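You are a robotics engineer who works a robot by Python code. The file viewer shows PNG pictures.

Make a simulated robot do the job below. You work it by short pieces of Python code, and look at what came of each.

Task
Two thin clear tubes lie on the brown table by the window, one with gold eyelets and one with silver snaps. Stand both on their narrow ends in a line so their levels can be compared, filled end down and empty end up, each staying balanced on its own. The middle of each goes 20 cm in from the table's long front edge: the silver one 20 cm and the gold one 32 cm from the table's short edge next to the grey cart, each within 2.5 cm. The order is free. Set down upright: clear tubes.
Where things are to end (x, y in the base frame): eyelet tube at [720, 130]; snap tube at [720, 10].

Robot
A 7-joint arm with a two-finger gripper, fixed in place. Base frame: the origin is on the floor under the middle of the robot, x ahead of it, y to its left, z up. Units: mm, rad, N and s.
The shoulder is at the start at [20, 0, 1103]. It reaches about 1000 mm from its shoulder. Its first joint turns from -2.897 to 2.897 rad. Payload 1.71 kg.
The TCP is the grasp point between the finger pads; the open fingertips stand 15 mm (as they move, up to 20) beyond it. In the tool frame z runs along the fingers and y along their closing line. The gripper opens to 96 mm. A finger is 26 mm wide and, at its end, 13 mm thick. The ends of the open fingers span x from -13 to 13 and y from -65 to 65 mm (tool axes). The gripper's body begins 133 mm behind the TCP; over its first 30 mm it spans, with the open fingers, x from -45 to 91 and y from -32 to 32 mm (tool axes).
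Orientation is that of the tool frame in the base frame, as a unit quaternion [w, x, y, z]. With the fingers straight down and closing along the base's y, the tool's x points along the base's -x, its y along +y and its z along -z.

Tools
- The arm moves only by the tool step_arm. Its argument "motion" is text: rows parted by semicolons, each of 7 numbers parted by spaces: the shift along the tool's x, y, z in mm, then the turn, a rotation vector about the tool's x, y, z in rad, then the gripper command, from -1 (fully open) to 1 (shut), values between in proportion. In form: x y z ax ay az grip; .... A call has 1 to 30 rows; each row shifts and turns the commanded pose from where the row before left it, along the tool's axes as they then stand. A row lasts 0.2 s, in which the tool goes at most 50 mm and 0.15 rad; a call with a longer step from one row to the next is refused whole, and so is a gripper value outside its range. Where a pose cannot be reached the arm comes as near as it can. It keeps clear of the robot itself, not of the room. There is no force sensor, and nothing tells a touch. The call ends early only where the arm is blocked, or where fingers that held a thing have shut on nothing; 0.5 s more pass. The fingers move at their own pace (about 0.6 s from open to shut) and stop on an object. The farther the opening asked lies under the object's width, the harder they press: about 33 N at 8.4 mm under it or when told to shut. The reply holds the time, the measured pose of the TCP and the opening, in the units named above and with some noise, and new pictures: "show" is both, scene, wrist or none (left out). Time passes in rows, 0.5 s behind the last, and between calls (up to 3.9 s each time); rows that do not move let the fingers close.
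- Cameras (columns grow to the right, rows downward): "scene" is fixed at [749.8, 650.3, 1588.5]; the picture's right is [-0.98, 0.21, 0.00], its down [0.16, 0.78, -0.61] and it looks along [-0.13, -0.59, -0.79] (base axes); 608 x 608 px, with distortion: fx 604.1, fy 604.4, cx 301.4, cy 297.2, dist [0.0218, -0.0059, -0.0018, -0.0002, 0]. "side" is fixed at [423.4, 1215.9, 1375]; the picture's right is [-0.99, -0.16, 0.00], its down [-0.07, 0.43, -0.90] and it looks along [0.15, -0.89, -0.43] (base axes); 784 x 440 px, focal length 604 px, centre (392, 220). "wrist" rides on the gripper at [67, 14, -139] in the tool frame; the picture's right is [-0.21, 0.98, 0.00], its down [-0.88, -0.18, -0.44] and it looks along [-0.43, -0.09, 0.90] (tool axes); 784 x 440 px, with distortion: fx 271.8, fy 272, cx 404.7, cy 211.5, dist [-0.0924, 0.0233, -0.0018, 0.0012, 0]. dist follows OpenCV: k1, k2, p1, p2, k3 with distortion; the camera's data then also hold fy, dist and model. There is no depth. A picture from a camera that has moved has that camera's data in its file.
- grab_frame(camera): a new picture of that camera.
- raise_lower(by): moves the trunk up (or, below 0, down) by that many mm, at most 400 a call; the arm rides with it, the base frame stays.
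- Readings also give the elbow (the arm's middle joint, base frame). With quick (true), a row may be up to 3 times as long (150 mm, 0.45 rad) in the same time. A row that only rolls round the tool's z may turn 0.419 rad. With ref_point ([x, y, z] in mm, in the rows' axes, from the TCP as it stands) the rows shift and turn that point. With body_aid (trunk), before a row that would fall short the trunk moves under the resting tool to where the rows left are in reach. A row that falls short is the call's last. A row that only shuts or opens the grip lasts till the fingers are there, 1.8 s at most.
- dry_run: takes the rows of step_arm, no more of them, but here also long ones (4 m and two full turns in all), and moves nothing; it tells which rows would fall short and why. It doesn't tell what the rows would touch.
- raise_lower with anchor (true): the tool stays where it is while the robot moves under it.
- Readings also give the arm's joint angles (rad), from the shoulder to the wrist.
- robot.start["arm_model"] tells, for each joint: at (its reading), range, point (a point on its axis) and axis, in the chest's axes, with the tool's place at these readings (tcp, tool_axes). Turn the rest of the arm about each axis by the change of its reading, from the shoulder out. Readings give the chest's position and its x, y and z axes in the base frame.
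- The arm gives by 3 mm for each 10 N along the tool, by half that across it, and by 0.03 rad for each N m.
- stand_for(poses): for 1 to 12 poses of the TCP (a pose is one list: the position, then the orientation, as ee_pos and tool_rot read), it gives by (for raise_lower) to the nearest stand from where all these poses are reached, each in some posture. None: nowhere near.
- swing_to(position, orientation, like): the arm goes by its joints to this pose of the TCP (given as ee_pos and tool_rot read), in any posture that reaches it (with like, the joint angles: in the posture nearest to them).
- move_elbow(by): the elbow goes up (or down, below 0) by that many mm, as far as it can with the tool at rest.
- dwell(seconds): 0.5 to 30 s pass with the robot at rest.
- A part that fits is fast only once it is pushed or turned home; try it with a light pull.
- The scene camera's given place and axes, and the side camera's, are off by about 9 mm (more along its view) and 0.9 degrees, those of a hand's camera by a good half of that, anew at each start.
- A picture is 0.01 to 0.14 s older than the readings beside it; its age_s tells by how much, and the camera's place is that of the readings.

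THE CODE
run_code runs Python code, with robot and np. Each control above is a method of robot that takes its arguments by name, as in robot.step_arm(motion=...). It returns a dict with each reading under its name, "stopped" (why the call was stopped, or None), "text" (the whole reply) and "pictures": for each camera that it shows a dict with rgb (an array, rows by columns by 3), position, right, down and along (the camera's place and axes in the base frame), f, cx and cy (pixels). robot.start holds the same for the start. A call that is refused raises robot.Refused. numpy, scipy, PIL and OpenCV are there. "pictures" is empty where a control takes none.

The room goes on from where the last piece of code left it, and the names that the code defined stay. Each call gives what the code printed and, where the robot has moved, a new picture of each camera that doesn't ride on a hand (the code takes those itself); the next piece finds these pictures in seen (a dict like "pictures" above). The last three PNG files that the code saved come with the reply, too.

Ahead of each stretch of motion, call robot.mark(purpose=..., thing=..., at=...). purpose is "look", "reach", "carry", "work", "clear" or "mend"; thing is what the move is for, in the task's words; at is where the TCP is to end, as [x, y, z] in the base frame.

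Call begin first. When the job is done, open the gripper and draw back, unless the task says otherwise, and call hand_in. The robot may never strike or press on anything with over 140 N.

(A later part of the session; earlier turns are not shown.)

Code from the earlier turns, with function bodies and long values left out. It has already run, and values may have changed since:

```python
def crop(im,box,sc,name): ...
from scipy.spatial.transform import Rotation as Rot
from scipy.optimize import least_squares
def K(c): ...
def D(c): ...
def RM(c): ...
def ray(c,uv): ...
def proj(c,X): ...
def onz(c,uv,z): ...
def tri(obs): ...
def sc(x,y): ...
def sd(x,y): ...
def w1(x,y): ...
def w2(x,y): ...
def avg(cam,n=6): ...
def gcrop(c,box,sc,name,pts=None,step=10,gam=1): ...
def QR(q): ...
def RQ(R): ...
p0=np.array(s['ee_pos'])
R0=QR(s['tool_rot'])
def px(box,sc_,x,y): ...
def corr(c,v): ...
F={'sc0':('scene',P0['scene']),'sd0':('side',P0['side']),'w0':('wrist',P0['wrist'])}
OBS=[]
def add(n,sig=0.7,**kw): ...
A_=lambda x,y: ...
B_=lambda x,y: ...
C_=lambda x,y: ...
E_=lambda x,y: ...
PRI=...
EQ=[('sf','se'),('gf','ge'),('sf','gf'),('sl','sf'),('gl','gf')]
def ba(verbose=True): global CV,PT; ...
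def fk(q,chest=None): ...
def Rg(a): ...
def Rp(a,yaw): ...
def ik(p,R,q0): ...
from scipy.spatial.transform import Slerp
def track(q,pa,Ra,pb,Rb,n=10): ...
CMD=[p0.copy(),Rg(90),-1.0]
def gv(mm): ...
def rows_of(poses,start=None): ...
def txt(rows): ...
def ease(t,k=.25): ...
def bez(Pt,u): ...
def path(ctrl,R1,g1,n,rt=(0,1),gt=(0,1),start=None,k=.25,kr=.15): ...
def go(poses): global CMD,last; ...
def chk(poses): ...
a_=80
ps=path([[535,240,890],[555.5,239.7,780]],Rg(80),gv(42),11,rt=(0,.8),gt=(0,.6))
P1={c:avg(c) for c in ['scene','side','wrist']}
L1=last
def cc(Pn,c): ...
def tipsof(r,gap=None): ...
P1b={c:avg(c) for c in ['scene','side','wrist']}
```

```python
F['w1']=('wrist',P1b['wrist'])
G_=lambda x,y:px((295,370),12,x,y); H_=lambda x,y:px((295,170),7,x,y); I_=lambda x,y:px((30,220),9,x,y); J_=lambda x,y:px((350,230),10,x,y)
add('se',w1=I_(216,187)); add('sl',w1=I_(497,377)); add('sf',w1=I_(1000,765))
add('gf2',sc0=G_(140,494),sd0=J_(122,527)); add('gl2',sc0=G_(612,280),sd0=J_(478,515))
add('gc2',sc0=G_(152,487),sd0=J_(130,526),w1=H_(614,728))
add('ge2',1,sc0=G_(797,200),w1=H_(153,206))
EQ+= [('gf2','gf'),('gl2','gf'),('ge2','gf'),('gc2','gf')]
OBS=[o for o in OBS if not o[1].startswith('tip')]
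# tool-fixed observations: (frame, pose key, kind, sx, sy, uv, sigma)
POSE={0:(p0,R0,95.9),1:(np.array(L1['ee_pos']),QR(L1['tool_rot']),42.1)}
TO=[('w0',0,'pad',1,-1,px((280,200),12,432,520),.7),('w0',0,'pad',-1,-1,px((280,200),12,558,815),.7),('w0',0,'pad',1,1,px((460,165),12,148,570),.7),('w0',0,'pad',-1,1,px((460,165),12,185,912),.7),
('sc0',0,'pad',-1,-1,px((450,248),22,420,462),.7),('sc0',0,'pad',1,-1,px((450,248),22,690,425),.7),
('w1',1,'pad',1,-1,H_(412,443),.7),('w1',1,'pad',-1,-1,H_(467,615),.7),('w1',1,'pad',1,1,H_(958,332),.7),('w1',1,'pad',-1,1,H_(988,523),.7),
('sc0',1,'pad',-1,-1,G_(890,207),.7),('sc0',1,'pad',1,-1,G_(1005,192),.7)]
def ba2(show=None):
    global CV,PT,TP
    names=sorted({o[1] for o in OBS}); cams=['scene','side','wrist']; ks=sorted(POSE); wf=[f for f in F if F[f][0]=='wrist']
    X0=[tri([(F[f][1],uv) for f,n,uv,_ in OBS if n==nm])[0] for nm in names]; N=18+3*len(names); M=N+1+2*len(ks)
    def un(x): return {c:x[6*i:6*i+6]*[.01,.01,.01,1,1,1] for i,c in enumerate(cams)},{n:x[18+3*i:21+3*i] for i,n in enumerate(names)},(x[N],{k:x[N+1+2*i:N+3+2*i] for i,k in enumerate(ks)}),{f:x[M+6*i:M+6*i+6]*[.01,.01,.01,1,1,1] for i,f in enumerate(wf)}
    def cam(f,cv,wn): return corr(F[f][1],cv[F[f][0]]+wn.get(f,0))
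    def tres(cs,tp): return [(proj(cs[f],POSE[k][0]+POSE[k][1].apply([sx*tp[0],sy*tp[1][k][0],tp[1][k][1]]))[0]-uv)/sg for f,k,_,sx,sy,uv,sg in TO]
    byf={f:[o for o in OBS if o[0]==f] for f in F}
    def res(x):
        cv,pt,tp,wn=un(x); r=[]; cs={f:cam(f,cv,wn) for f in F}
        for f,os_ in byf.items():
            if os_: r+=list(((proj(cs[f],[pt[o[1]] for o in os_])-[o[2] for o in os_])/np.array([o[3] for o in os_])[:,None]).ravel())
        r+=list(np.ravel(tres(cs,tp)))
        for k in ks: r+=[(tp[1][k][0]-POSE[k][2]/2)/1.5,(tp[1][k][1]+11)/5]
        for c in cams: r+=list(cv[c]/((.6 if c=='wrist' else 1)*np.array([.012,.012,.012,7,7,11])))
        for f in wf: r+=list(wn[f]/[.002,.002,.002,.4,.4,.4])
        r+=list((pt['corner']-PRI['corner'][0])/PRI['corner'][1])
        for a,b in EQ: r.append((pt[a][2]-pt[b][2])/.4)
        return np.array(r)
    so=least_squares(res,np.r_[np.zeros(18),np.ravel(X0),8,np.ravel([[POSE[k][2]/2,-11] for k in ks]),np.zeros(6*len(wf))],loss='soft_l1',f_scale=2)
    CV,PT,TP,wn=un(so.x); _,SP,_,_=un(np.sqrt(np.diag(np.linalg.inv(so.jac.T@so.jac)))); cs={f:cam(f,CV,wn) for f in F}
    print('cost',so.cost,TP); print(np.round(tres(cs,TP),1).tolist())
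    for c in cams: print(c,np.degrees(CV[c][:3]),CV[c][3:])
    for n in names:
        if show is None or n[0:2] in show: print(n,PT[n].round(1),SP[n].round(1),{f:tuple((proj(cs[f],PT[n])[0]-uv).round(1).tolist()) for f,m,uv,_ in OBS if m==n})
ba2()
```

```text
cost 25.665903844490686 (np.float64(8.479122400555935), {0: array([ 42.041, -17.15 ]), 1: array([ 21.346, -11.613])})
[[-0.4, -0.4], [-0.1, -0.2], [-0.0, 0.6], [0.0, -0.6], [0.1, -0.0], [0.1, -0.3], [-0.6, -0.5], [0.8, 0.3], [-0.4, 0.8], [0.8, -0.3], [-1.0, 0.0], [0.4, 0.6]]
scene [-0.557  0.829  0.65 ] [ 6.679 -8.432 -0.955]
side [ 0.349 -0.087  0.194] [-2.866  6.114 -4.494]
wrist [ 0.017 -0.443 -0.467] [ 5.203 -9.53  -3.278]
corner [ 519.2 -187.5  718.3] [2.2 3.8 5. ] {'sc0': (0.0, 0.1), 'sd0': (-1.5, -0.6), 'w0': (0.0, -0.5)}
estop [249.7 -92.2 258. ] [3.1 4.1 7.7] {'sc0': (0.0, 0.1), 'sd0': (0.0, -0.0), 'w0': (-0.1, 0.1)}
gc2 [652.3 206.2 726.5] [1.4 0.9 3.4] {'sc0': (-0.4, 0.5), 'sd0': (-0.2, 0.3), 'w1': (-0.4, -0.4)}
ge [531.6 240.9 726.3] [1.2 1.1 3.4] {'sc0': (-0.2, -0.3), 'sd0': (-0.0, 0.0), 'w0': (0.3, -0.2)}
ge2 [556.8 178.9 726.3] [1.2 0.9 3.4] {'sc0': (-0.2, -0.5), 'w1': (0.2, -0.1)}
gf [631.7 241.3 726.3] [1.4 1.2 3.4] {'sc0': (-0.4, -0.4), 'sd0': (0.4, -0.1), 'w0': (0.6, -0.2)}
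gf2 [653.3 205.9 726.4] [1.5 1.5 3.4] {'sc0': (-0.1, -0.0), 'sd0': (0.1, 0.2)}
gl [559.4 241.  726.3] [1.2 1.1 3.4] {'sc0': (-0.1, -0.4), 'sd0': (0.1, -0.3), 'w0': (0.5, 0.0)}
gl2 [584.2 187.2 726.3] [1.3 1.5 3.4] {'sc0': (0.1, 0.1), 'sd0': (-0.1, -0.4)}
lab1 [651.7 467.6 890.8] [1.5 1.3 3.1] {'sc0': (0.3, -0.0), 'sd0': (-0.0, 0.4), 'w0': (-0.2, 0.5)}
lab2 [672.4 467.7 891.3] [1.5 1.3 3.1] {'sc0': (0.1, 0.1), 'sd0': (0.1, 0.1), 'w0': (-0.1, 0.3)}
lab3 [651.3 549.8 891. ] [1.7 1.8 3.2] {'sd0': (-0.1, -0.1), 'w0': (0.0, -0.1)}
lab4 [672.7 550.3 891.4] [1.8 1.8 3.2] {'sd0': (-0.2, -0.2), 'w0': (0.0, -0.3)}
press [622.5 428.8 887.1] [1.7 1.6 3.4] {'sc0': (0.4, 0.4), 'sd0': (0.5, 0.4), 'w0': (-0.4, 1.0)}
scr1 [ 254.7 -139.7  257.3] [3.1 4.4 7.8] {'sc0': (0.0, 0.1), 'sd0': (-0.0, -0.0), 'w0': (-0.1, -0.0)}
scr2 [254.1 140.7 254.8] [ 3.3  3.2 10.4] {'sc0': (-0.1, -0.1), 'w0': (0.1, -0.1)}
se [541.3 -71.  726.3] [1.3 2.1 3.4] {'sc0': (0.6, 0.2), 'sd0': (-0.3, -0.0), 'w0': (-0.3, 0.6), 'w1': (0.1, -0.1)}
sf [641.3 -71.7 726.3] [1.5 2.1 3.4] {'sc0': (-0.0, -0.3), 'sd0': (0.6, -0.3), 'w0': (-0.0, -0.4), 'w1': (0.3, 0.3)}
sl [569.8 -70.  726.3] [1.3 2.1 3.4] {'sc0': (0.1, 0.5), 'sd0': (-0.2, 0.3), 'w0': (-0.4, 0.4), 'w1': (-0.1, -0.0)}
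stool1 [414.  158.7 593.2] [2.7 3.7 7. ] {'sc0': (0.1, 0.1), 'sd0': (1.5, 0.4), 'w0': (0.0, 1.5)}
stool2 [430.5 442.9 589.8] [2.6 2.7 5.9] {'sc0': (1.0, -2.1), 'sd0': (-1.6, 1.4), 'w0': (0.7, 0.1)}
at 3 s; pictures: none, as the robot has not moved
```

```python
TL=[('w1',1,1,-1,H_(390,290),1),('w1',1,1,1,H_(1013,165),1),('sc0',1,-1,1,G_(932,693),.7),('sc0',1,-1,-1,G_(810,280),.7),('sd0',1,-1,1,J_(490,583),.7),
('w0',0,1,-1,px((280,200),12,345,275),1),('w0',0,1,1,px((460,165),12,290,265),1),('sc0',0,-1,-1,px((450,248),22,230,615),.7),('sc0',0,-1,1,px((440,180),6,311,975),.7),
('sd0',0,-1,1,px((440,70),7,282,913),.7),('sd0',0,1,1,px((440,70),7,356,917),.7)]
ZT={0:15,1:19.3}
def ba3(show=None):
    global CV,PT,TP,WN
    names=sorted({o[1] for o in OBS}); cams=['scene','side','wrist']; ks=sorted(POSE); wf=[f for f in F if F[f][0]=='wrist']
    X0=[tri([(F[f][1],uv) for f,n,uv,_ in OBS if n==nm])[0] for nm in names]; N=18+3*len(names); M=N+2+4*len(ks)
    def un(x): return {c:x[6*i:6*i+6]*[.01,.01,.01,1,1,1] for i,c in enumerate(cams)},{n:x[18+3*i:21+3*i] for i,n in enumerate(names)},(x[N:N+2],{k:x[N+2+4*i:N+6+4*i] for i,k in enumerate(ks)}),{f:x[M+6*i:M+6*i+6]*[.01,.01,.01,1,1,1] for i,f in enumerate(wf)}
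    def cam(f,cv,wn): return corr(F[f][1],cv[F[f][0]]+wn.get(f,0))
    def tres(cs,tp): return [(proj(cs[f],POSE[k][0]+POSE[k][1].apply([sx*tp[0][0],sy*tp[1][k][0],tp[1][k][1]]))[0]-uv)/sg for f,k,_,sx,sy,uv,sg in TO]+[(proj(cs[f],POSE[k][0]+POSE[k][1].apply([sx*tp[0][1],sy*tp[1][k][2],tp[1][k][3]]))[0]-uv)/sg for f,k,sx,sy,uv,sg in TL]
    byf={f:[o for o in OBS if o[0]==f] for f in F}
    def res(x):
        cv,pt,tp,wn=un(x); r=[]; cs={f:cam(f,cv,wn) for f in F}
        for f,os_ in byf.items():
            if os_: r+=list(((proj(cs[f],[pt[o[1]] for o in os_])-[o[2] for o in os_])/np.array([o[3] for o in os_])[:,None]).ravel())
        r+=list(np.ravel(tres(cs,tp))); r.append((tp[0][1]-6.5)/1.)
        for k in ks: r+=[(tp[1][k][0]-POSE[k][2]/2)/8,(tp[1][k][1]+11)/8,(tp[1][k][2]-POSE[k][2]/2-6.5)/2,(tp[1][k][3]-ZT[k]+6.5)/.8]
        for c in cams: r+=list(cv[c]/((.6 if c=='wrist' else 1)*np.array([.012,.012,.012,7,7,11])))
        for f in wf: r+=list(wn[f]/[.002,.002,.002,.4,.4,.4])
        r+=list((pt['corner']-PRI['corner'][0])/PRI['corner'][1])
        for a,b in EQ: r.append((pt[a][2]-pt[b][2])/.4)
        return np.array(r)
    so=least_squares(res,np.r_[np.zeros(18),np.ravel(X0),8,6.5,np.ravel([[POSE[k][2]/2,-11,POSE[k][2]/2+6,12] for k in ks]),np.zeros(6*len(wf))],loss='soft_l1',f_scale=2)
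    CV,PT,TP,WN=un(so.x); _,SP,_,_=un(np.sqrt(np.diag(np.linalg.inv(so.jac.T@so.jac)))); cs={f:cam(f,CV,WN) for f in F}
    print('cost',so.cost,TP); print(np.round(tres(cs,TP),1).tolist())
    for c in cams: print(c,np.degrees(CV[c][:3]),CV[c][3:])
    for n in names:
        if show is None or n[0:2] in show: print(n,PT[n].round(1),SP[n].round(1),{f:tuple((proj(cs[f],PT[n])[0]-uv).round(1).tolist()) for f,m,uv,_ in OBS if m==n})
ba3(['gc','ge','gf','gl','se','sf','sl','co'])
def linedist(c,uv,a,b):
    o,d=ray(c,uv); n=np.cross(d,b-a); return (a-o)@n/np.linalg.norm(n)
cw=cc(P1b,'wrist')
print('gold r',[linedist(cw,u,PT['ge2'],PT['gf2']) for u in [H_(92,262),H_(222,157),H_(298,250),H_(220,400)]])
print('silver r',[linedist(cw,u,PT['se'],PT['sf']) for u in [I_(270,367),I_(790,730),I_(520,252),I_(1000,650)]])
cs_=cc(P1b,'scene')
print('gold r',[linedist(cs_,u,PT['ge2'],PT['gf2']) for u in [G_(400,300),G_(450,424)]])
```

```text
cost 26.86643884065024 (array([8.445, 7.826]), {0: array([ 41.907, -22.292,  56.112,   8.208]), 1: array([ 21.27 , -17.428,  29.022,  13.206])})
[[-0.3, -0.3], [0.0, -0.2], [-0.2, 0.8], [-0.1, -0.4], [-0.2, -0.1], [-0.3, -0.4], [-0.5, -0.5], [0.9, 0.3], [-0.1, 0.8], [1.0, -0.2], [-1.2, 0.4], [0.2, 0.9], [-0.7, 0.0], [-0.2, -0.0], [-0.5, -0.3], [-0.0, 0.4], [1.5, -0.8], [0.2, -0.9], [-0.2, -0.1], [0.6, -0.2], [0.5, 0.5], [0.9, -0.3], [-0.8, -0.1]]
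scene [-0.657  0.755  0.695] [  7.121 -10.091  -0.742]
side [ 0.339 -0.08   0.316] [-1.17   0.858 -4.145]
wrist [-0.053 -0.326 -0.444] [ 5.465 -6.897 -7.678]
corner [ 518.1 -186.8  724.6] [2.1 3.8 3.9] {'sc0': (-0.2, -0.0), 'sd0': (-1.5, -0.5), 'w0': (-0.0, -0.5)}
gc2 [650.3 206.2 733. ] [1.  0.8 1.3] {'sc0': (-0.3, 0.5), 'sd0': (-0.2, 0.4), 'w1': (-0.4, -0.3)}
ge [530.2 240.5 732.8] [0.9 1.  1.3] {'sc0': (-0.1, -0.4), 'sd0': (-0.2, 0.0), 'w0': (0.3, -0.3)}
ge2 [555.4 179.1 732.8] [0.9 0.9 1.3] {'sc0': (-0.1, -0.4), 'w1': (0.2, -0.1)}
gf [629.9 241.  732.8] [1.  1.1 1.3] {'sc0': (-0.4, -0.4), 'sd0': (0.3, -0.1), 'w0': (0.7, -0.1)}
gf2 [651.4 205.9 732.8] [1.1 1.4 1.3] {'sc0': (-0.1, -0.1), 'sd0': (0.1, 0.2)}
gl [557.9 240.6 732.7] [0.9 1.1 1.3] {'sc0': (0.0, -0.4), 'sd0': (0.0, -0.3), 'w0': (0.5, 0.0)}
gl2 [582.5 187.1 732.8] [1.1 1.4 1.3] {'sc0': (0.2, 0.1), 'sd0': (-0.2, -0.3)}
se [540.  -70.1 732.8] [1.1 1.9 1.3] {'sc0': (0.5, 0.1), 'sd0': (-0.3, 0.2), 'w0': (-0.3, 0.5), 'w1': (0.0, -0.1)}
sf [639.4 -70.7 732.8] [1.2 1.9 1.3] {'sc0': (-0.1, -0.4), 'sd0': (0.6, -0.2), 'w0': (0.0, -0.4), 'w1': (0.3, 0.3)}
sl [568.4 -69.  732.8] [1.1 1.9 1.3] {'sc0': (0.1, 0.5), 'sd0': (-0.2, 0.4), 'w0': (-0.3, 0.4), 'w1': (-0.1, -0.0)}
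gold r [np.float64(-9.30965091739671), np.float64(8.919962470907189), np.float64(8.897347200870412), np.float64(-9.013383999008559)]
silver r [np.float64(-9.053246966361629), np.float64(-9.279759578266253), np.float64(9.7340111657517), np.float64(8.803330778653006)]
gold r [np.float64(-8.95828890706477), np.float64(8.580724001360855)]
at 3 s; pictures: none, as the robot has not moved
```

```python
def grasp_pose(e,f,dist=68,z=745.6,a=80):
    u=f-e; u[2]=0; u/=np.linalg.norm(u); yaw=np.arctan2(u[1],u[0]); R=Rot.from_euler('z',yaw)*Rg(a)
    c=f-u*dist; tz=R.apply([0,0,1]); return c-tz*(z-c[2])/(-tz[2]),R
gf_=PT['gc2']+(PT['gc2']-PT['ge2'])*.012
Gp,GR=grasp_pose(PT['ge2'].copy(),gf_.copy()); print(Gp)
robot.mark(purpose='reach',thing='eyelet tube',at=Gp.round().tolist())
pre=Gp-GR.apply([0,0,22])
ps=path([pre+[-3,0,12],pre],GR,gv(42),5)
chk(ps); go(ps)
P2={c:avg(c) for c in ['scene','side','wrist']}; L2=last
gp=[PT[n] for n in['ge2','gl2','gc2']]
gcrop(P2['wrist'],(300,130,500,310),6,'a.png',proj(cc(P2,'wrist'),gp),gam=2)
gcrop(P2['scene'],(295,350,395,440),11,'b.png',proj(cc(P2,'scene'),gp))
gcrop(P2['side'],(345,235,435,305),11,'c.png',proj(cc(P2,'side'),gp))
```

```text
[583.895 187.21  745.6  ]
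5 rows max 23.14343352494253 0.06554823008027723
every row is in reach
clock: 4.8
ee_pos: [579.2, 186.3, 768.3]
tool_rot: [0.086, -0.139, 0.986, 0.014]
finger_gap: 42.1
joint angles: [-0.358, 0.923, -0.028, 1.754, 0.033, 0.276, 0.03]
elbow: [343.7, 119.4, 1312.0]
joints allow a turn about the tool's z of: [3.84, -4.014]
trunk travel left (down, up): [-182.0, 204.0]
chest position: [18.1, 1.1, 1101.1]
chest axes: [[0.9999, -0.0001, -0.0165], [0.0001, 1.0, -0.0002], [0.0165, 0.0002, 0.9999]]
stopped None pos err [-1.022  0.141  1.034] rot err deg [0.204 0.059 0.106]
at 5 s; pictures: scene, side, a.png, b.png, c.png
```

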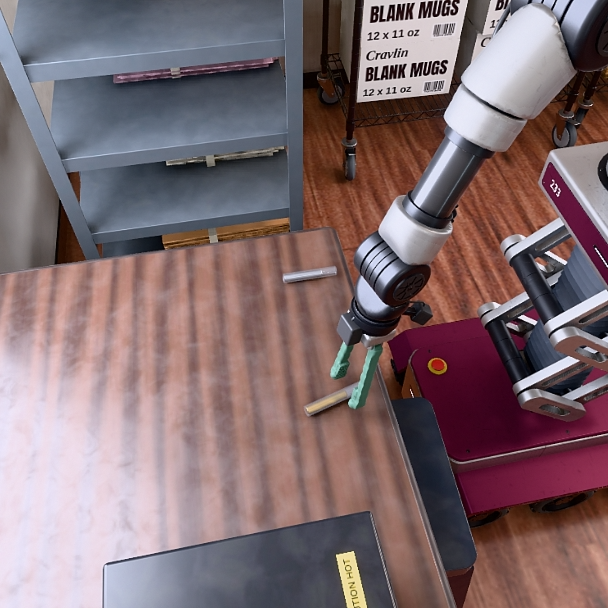

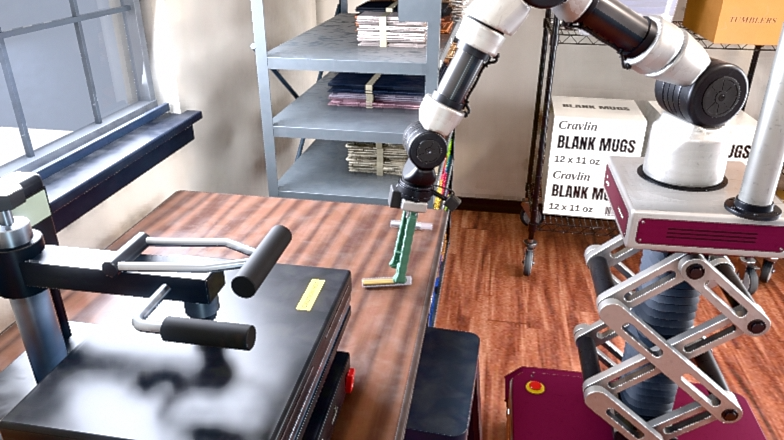

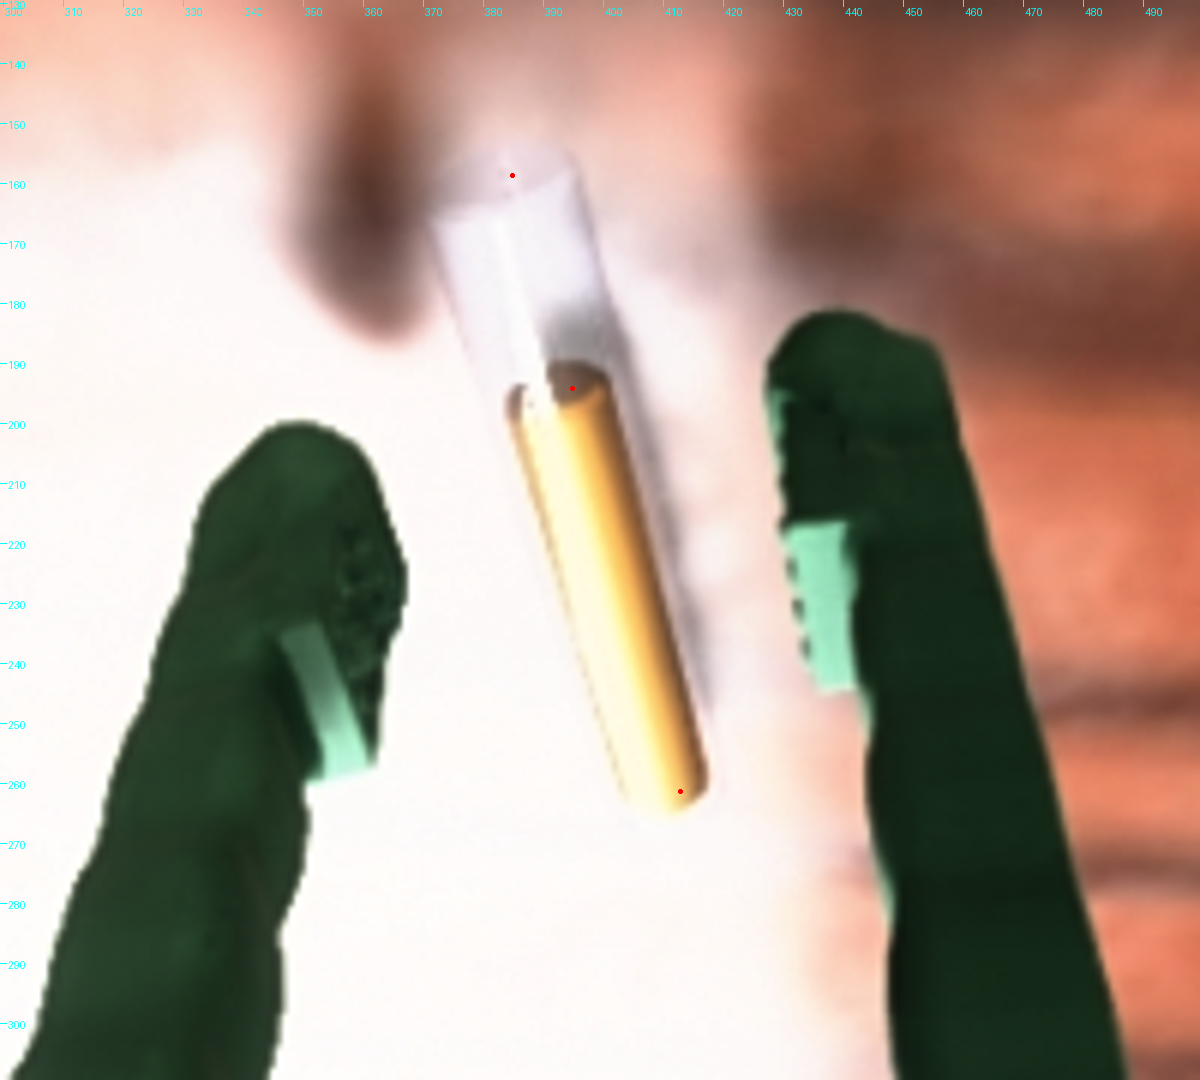

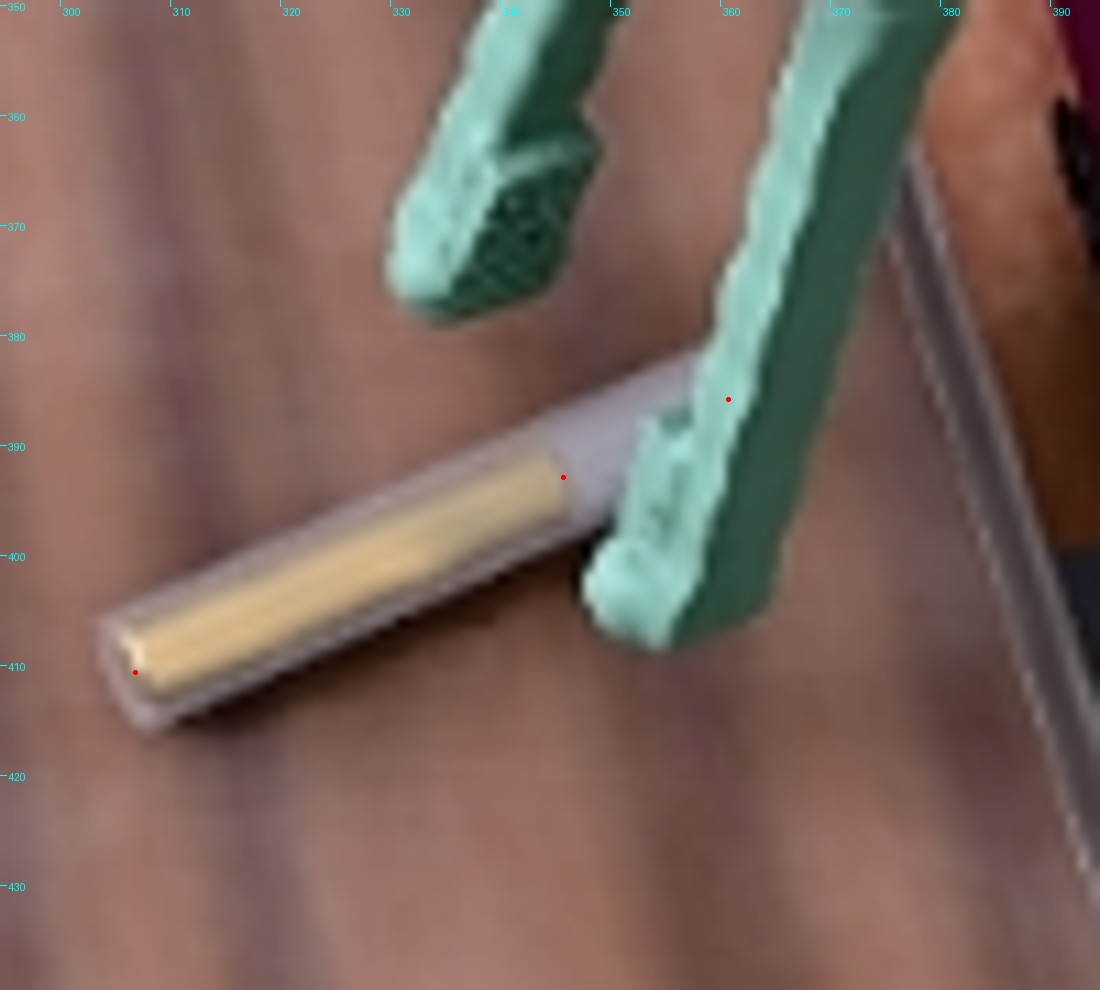

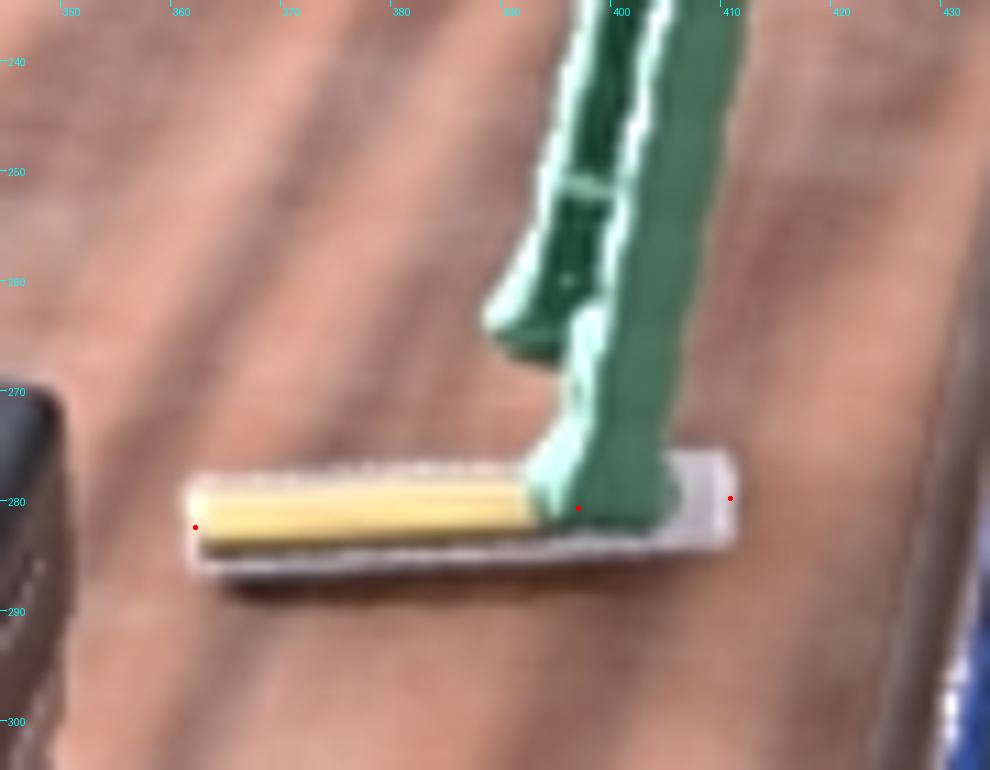

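```python
F['w2']=('wrist',P2['wrist'])
M_=lambda x,y:px((300,130),6,x,y); N_=lambda x,y:px((295,350),11,x,y); O_=lambda x,y:px((345,235),11,x,y)
add('ge2',1,w2=M_(498,173),sd0=O_(734,498)); add('gl2',w2=M_(557,390)); add('gc2',w2=M_(663,789))
POSE[2]=(np.array(L2['ee_pos']),QR(L2['tool_rot']),42.1); ZT[2]=19.3
TO+=[('w2',2)+o[2:] for o in TO if o[0]=='w1']+[('sc0',2,'pad',-1,-1,N_(499,184),.7),('sc0',2,'pad',1,-1,N_(603,152),.7)]
TL+=[('w2',2)+o[2:] for o in TL if o[0]=='w1']+[('sc0',2,-1,1,N_(628,585),.7),('sc0',2,-1,-1,N_(430,262),.7),('sd0',2,-1,1,O_(558,488),1),('sd0',2,-1,-1,O_(520,315),1)]
ba3(['gc','ge','gf','gl','se','sf','sl','co'])
gf_=PT['gc2']+(PT['gc2']-PT['ge2'])*.012
Gp,GR=grasp_pose(PT['ge2'].copy(),gf_.copy()); print(Gp,np.degrees((GR*CMD[1].inv()).as_rotvec()))
for k in POSE:
    c=F['w%d'%k][1]; print(POSE[k][1].inv().apply(c['position']-POSE[k][0]),POSE[k][1].inv().apply(c['along']),POSE[k][1].inv().apply(c['right']))
```

```text
cost 37.72332025158057 (array([8.444, 8.062]), {0: array([ 42.075, -21.825,  56.147,   8.261]), 1: array([ 21.387, -16.891,  29.009,  13.177]), 2: array([ 21.24 , -17.69 ,  29.017,  13.014])})
[[-0.2, -0.1], [0.2, -0.1], [-0.1, 0.8], [0.1, -0.6], [-0.3, 0.1], [-0.4, -0.3], [-0.3, -0.2], [1.1, 0.5], [0.1, 0.8], [1.4, -0.3], [-1.2, 1.0], [0.3, 1.5], [-0.9, -0.6], [0.6, 0.2], [-1.0, 0.4], [0.4, -0.5], [0.1, -0.4], [-0.3, -0.8], [-0.6, 0.3], [-0.1, 0.1], [-0.4, 0.2], [-0.0, 0.9], [1.1, -1.0], [0.4, -0.6], [-0.1, -0.2], [0.3, -0.1], [0.6, 0.4], [0.7, -0.3], [-0.7, -0.1], [-1.0, -0.3], [-0.6, -0.5], [0.9, -0.7], [0.6, 0.3], [0.2, -0.8], [0.2, 0.3]]
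scene [-0.801  0.66   0.615] [ 5.646 -8.331 -0.415]
side [ 0.296 -0.205  0.358] [-3.51   1.874 -4.821]
wrist [-0.111 -0.133 -0.537] [ 5.89  -7.198 -7.743]
corner [ 516.9 -187.8  725. ] [2.1 3.8 3.9] {'sc0': (-0.1, 0.0), 'sd0': (-1.4, -0.6), 'w0': (0.2, -0.4)}
gc2 [650.4 204.  731.7] [0.8 0.7 1. ] {'sc0': (-0.6, 0.2), 'sd0': (-0.2, 0.2), 'w1': (-2.0, -0.5), 'w2': (1.0, 0.3)}
ge [530.  239.4 731.6] [0.8 0.9 1. ] {'sc0': (-0.1, -0.3), 'sd0': (-0.2, 0.2), 'w0': (0.2, -0.3)}
ge2 [555.1 177.7 731.6] [0.7 0.6 1. ] {'sc0': (-0.2, -0.4), 'w1': (-0.9, -0.3), 'w2': (0.7, 0.4), 'sd0': (-0.3, 0.2)}
gf [629.8 239.7 731.6] [0.9 1.  1. ] {'sc0': (-0.4, -0.4), 'sd0': (0.3, -0.1), 'w0': (0.6, -0.2)}
gf2 [651.3 204.4 731.6] [1.  1.3 1.1] {'sc0': (-0.1, -0.1), 'sd0': (0.1, 0.2)}
gl [557.8 239.5 731.6] [0.8 1.  1. ] {'sc0': (-0.0, -0.4), 'sd0': (-0.0, -0.2), 'w0': (0.4, -0.0)}
gl2 [582.5 185.  731.6] [0.7 0.5 1. ] {'sc0': (-0.1, -0.3), 'sd0': (-0.2, -0.4), 'w2': (0.2, -0.1)}
se [539.  -72.4 731.7] [1.  1.7 1.1] {'sc0': (0.4, 0.0), 'sd0': (-0.2, 0.2), 'w0': (-0.5, 0.4), 'w1': (0.1, -0.1)}
sf [638.9 -73.1 731.7] [1.1 1.6 1. ] {'sc0': (-0.2, -0.4), 'sd0': (0.7, -0.2), 'w0': (-0.0, -0.5), 'w1': (0.3, 0.2)}
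sl [567.6 -71.4 731.8] [1.  1.7 1.1] {'sc0': (-0.0, 0.4), 'sd0': (-0.1, 0.5), 'w0': (-0.4, 0.2), 'w1': (-0.0, -0.1)}
[583.6  185.54 745.6 ] [ 0.    -0.    -0.516]
[  67.1     13.382 -140.774] [-0.434 -0.091  0.896] [-0.206  0.979 -0.   ]
[  67.614   13.072 -138.892] [-0.435 -0.093  0.895] [-0.206  0.979  0.001]
[  66.541   13.528 -139.728] [-0.434 -0.092  0.896] [-0.206  0.979  0.001]
at 5 s; pictures: none, as the robot has not moved
```

```python
CMD[0]=CMD[0]+[-.5,0,1.6]
Gp,GR=grasp_pose(PT['ge2'].copy(),gf_.copy(),z=744.8); Gp[1]-=.3
ps=path([Gp],GR,gv(32),5)
go(ps)
P3={c:avg(c) for c in ['scene','side','wrist']}; L3=last
TC=np.array([67,14.1,-139.3])
def camtcp(Pn,L): return Pn['wrist']['position']-QR(L['tool_rot']).apply(TC)
print(camtcp(P3,L3),CMD[0])
gp=[PT[n] for n in['ge2','gl2','gc2']]
gcrop(P3['wrist'],(300,130,500,310),6,'a.png',proj(cc(P3,'wrist'),gp),gam=1.3)
gcrop(P3['scene'],(295,350,395,440),11,'b.png',proj(cc(P3,'scene'),gp))
gcrop(P3['side'],(345,235,435,305),11,'c.png',proj(cc(P3,'side'),gp))
```

```text
clock: 6.3
ee_pos: [582.8, 186.1, 745.8]
tool_rot: [0.087, -0.134, 0.987, 0.012]
finger_gap: 31.3
joint angles: [-0.358, 0.976, -0.033, 1.728, 0.037, 0.248, 0.035]
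elbow: [352.5, 120.4, 1296.8]
joints allow a turn about the tool's z of: [3.84, -4.014]
trunk travel left (down, up): [-182.0, 204.0]
chest position: [17.9, 0.8, 1101.2]
chest axes: [[0.9999, -0.0001, -0.0163], [0.0001, 1.0, 0.0001], [0.0163, -0.0001, 0.9999]]
stopped None pos err [-0.936  0.822  1.   ] rot err deg [ 0.041 -0.069  0.019]
[582.418 185.045 746.468] [583.736 185.278 744.8  ]
at 6 s; pictures: scene, side, a.png, b.png, c.png
```

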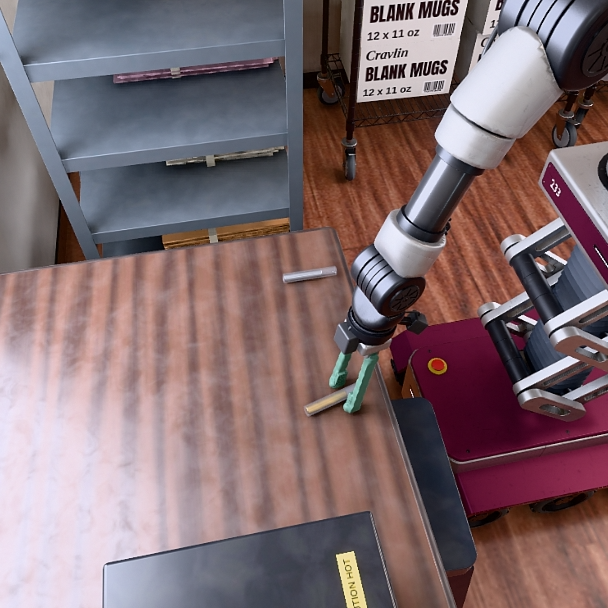

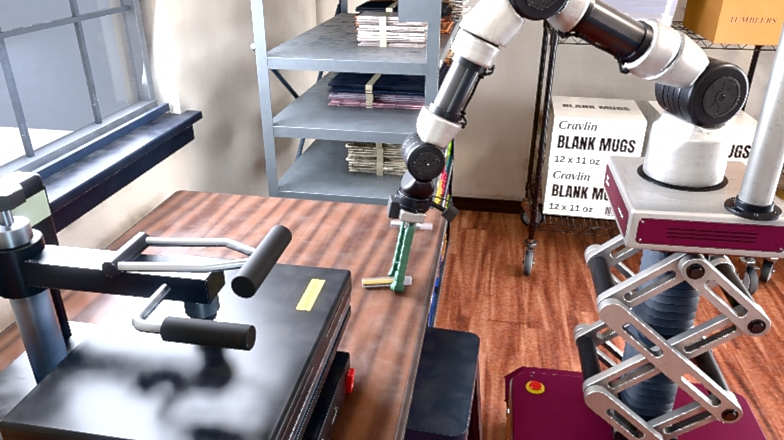

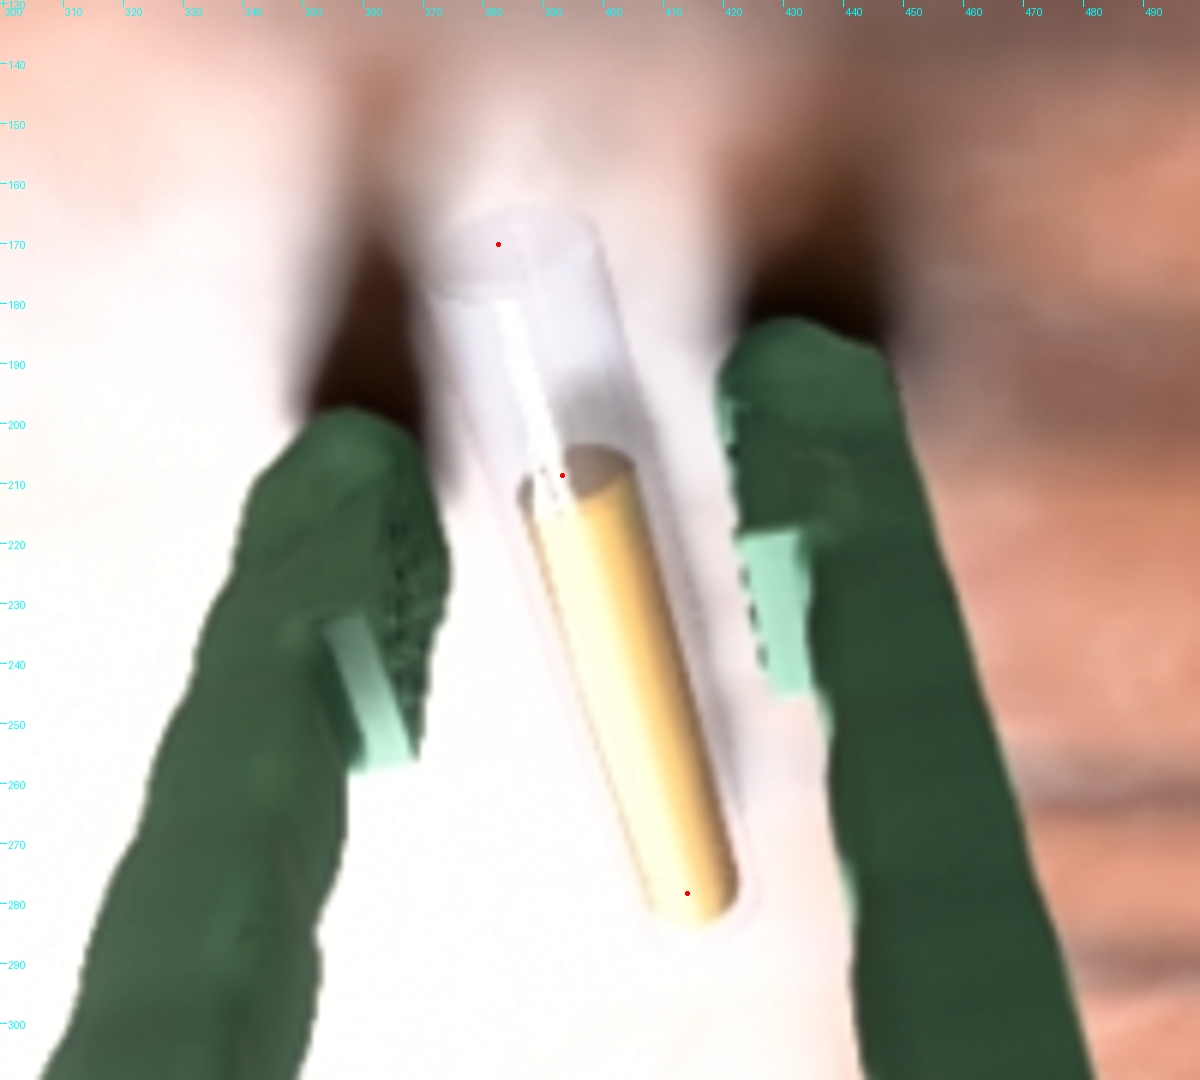

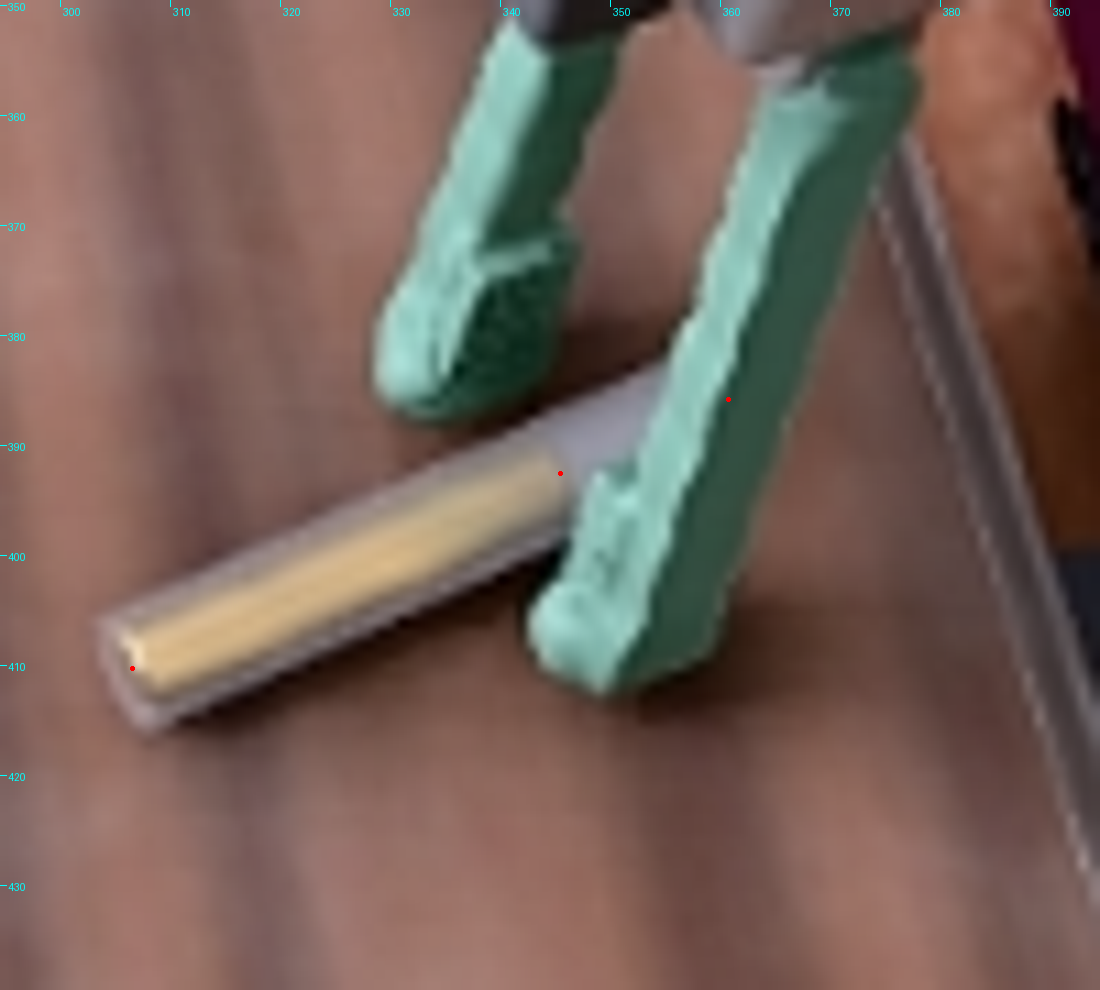

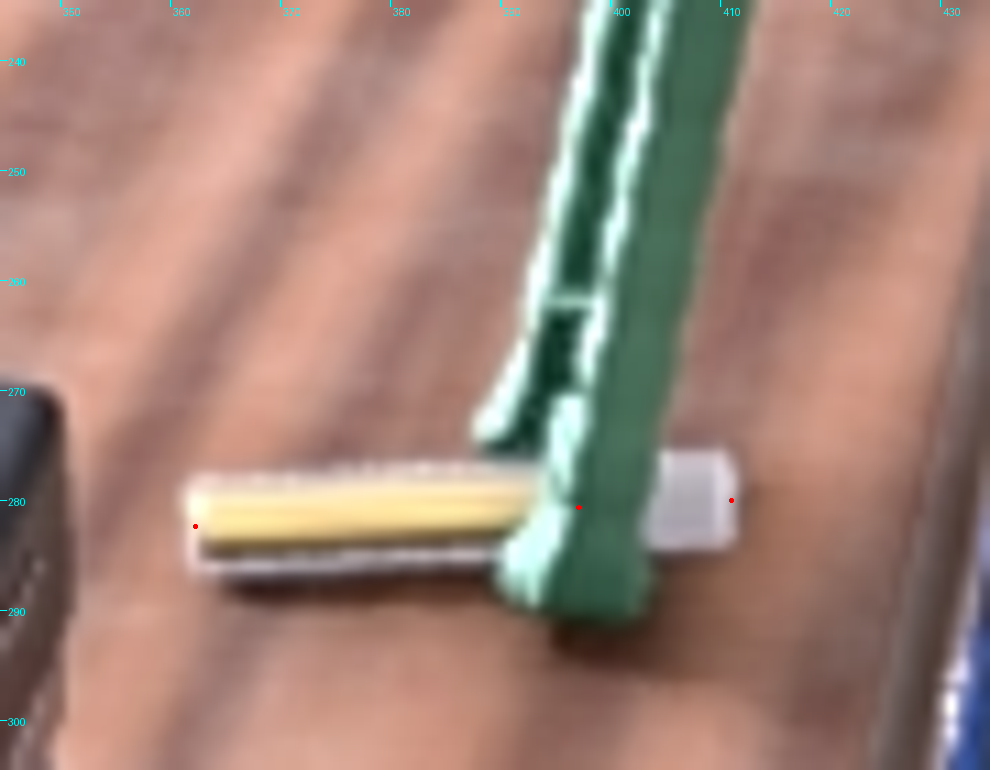

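```python
g2=Gp+[0,0,-1.7]
go([(g2,GR,gv(26)),(g2,GR,gv(20)),(g2,GR,gv(10)),(g2,GR,gv(10))])
P4={c:avg(c) for c in ['scene','side','wrist']}; L4=last
print(camtcp(P4,L4),CMD[0])
gcrop(P4['wrist'],(300,130,500,310),6,'a.png',proj(cc(P4,'wrist'),gp),gam=1.3)
gcrop(P4['scene'],(295,350,395,440),11,'b.png',proj(cc(P4,'scene'),gp))
gcrop(P4['side'],(345,235,435,305),11,'c.png',proj(cc(P4,'side'),gp))
```

```text
clock: 8.1
ee_pos: [583.1, 185.6, 745.8]
tool_rot: [0.086, -0.134, 0.987, 0.012]
finger_gap: 17.6
joint angles: [-0.354, 0.976, -0.031, 1.726, 0.037, 0.25, 0.035]
elbow: [354.6, 124.1, 1299.2]
joints allow a turn about the tool's z of: [3.84, -4.014]
trunk travel left (down, up): [-182.0, 204.0]
chest position: [17.7, 0.7, 1101.2]
chest axes: [[0.9999, -0.0001, -0.0161], [0.0001, 1.0, 0.0002], [0.0161, -0.0002, 0.9999]]
stopped None pos err [-0.636  0.322  2.7  ] rot err deg [0.026 0.044 0.021]
[582.57  184.513 746.386] [583.736 185.278 743.1  ]
at 8 s; pictures: scene, side, a.png, b.png, c.png
```

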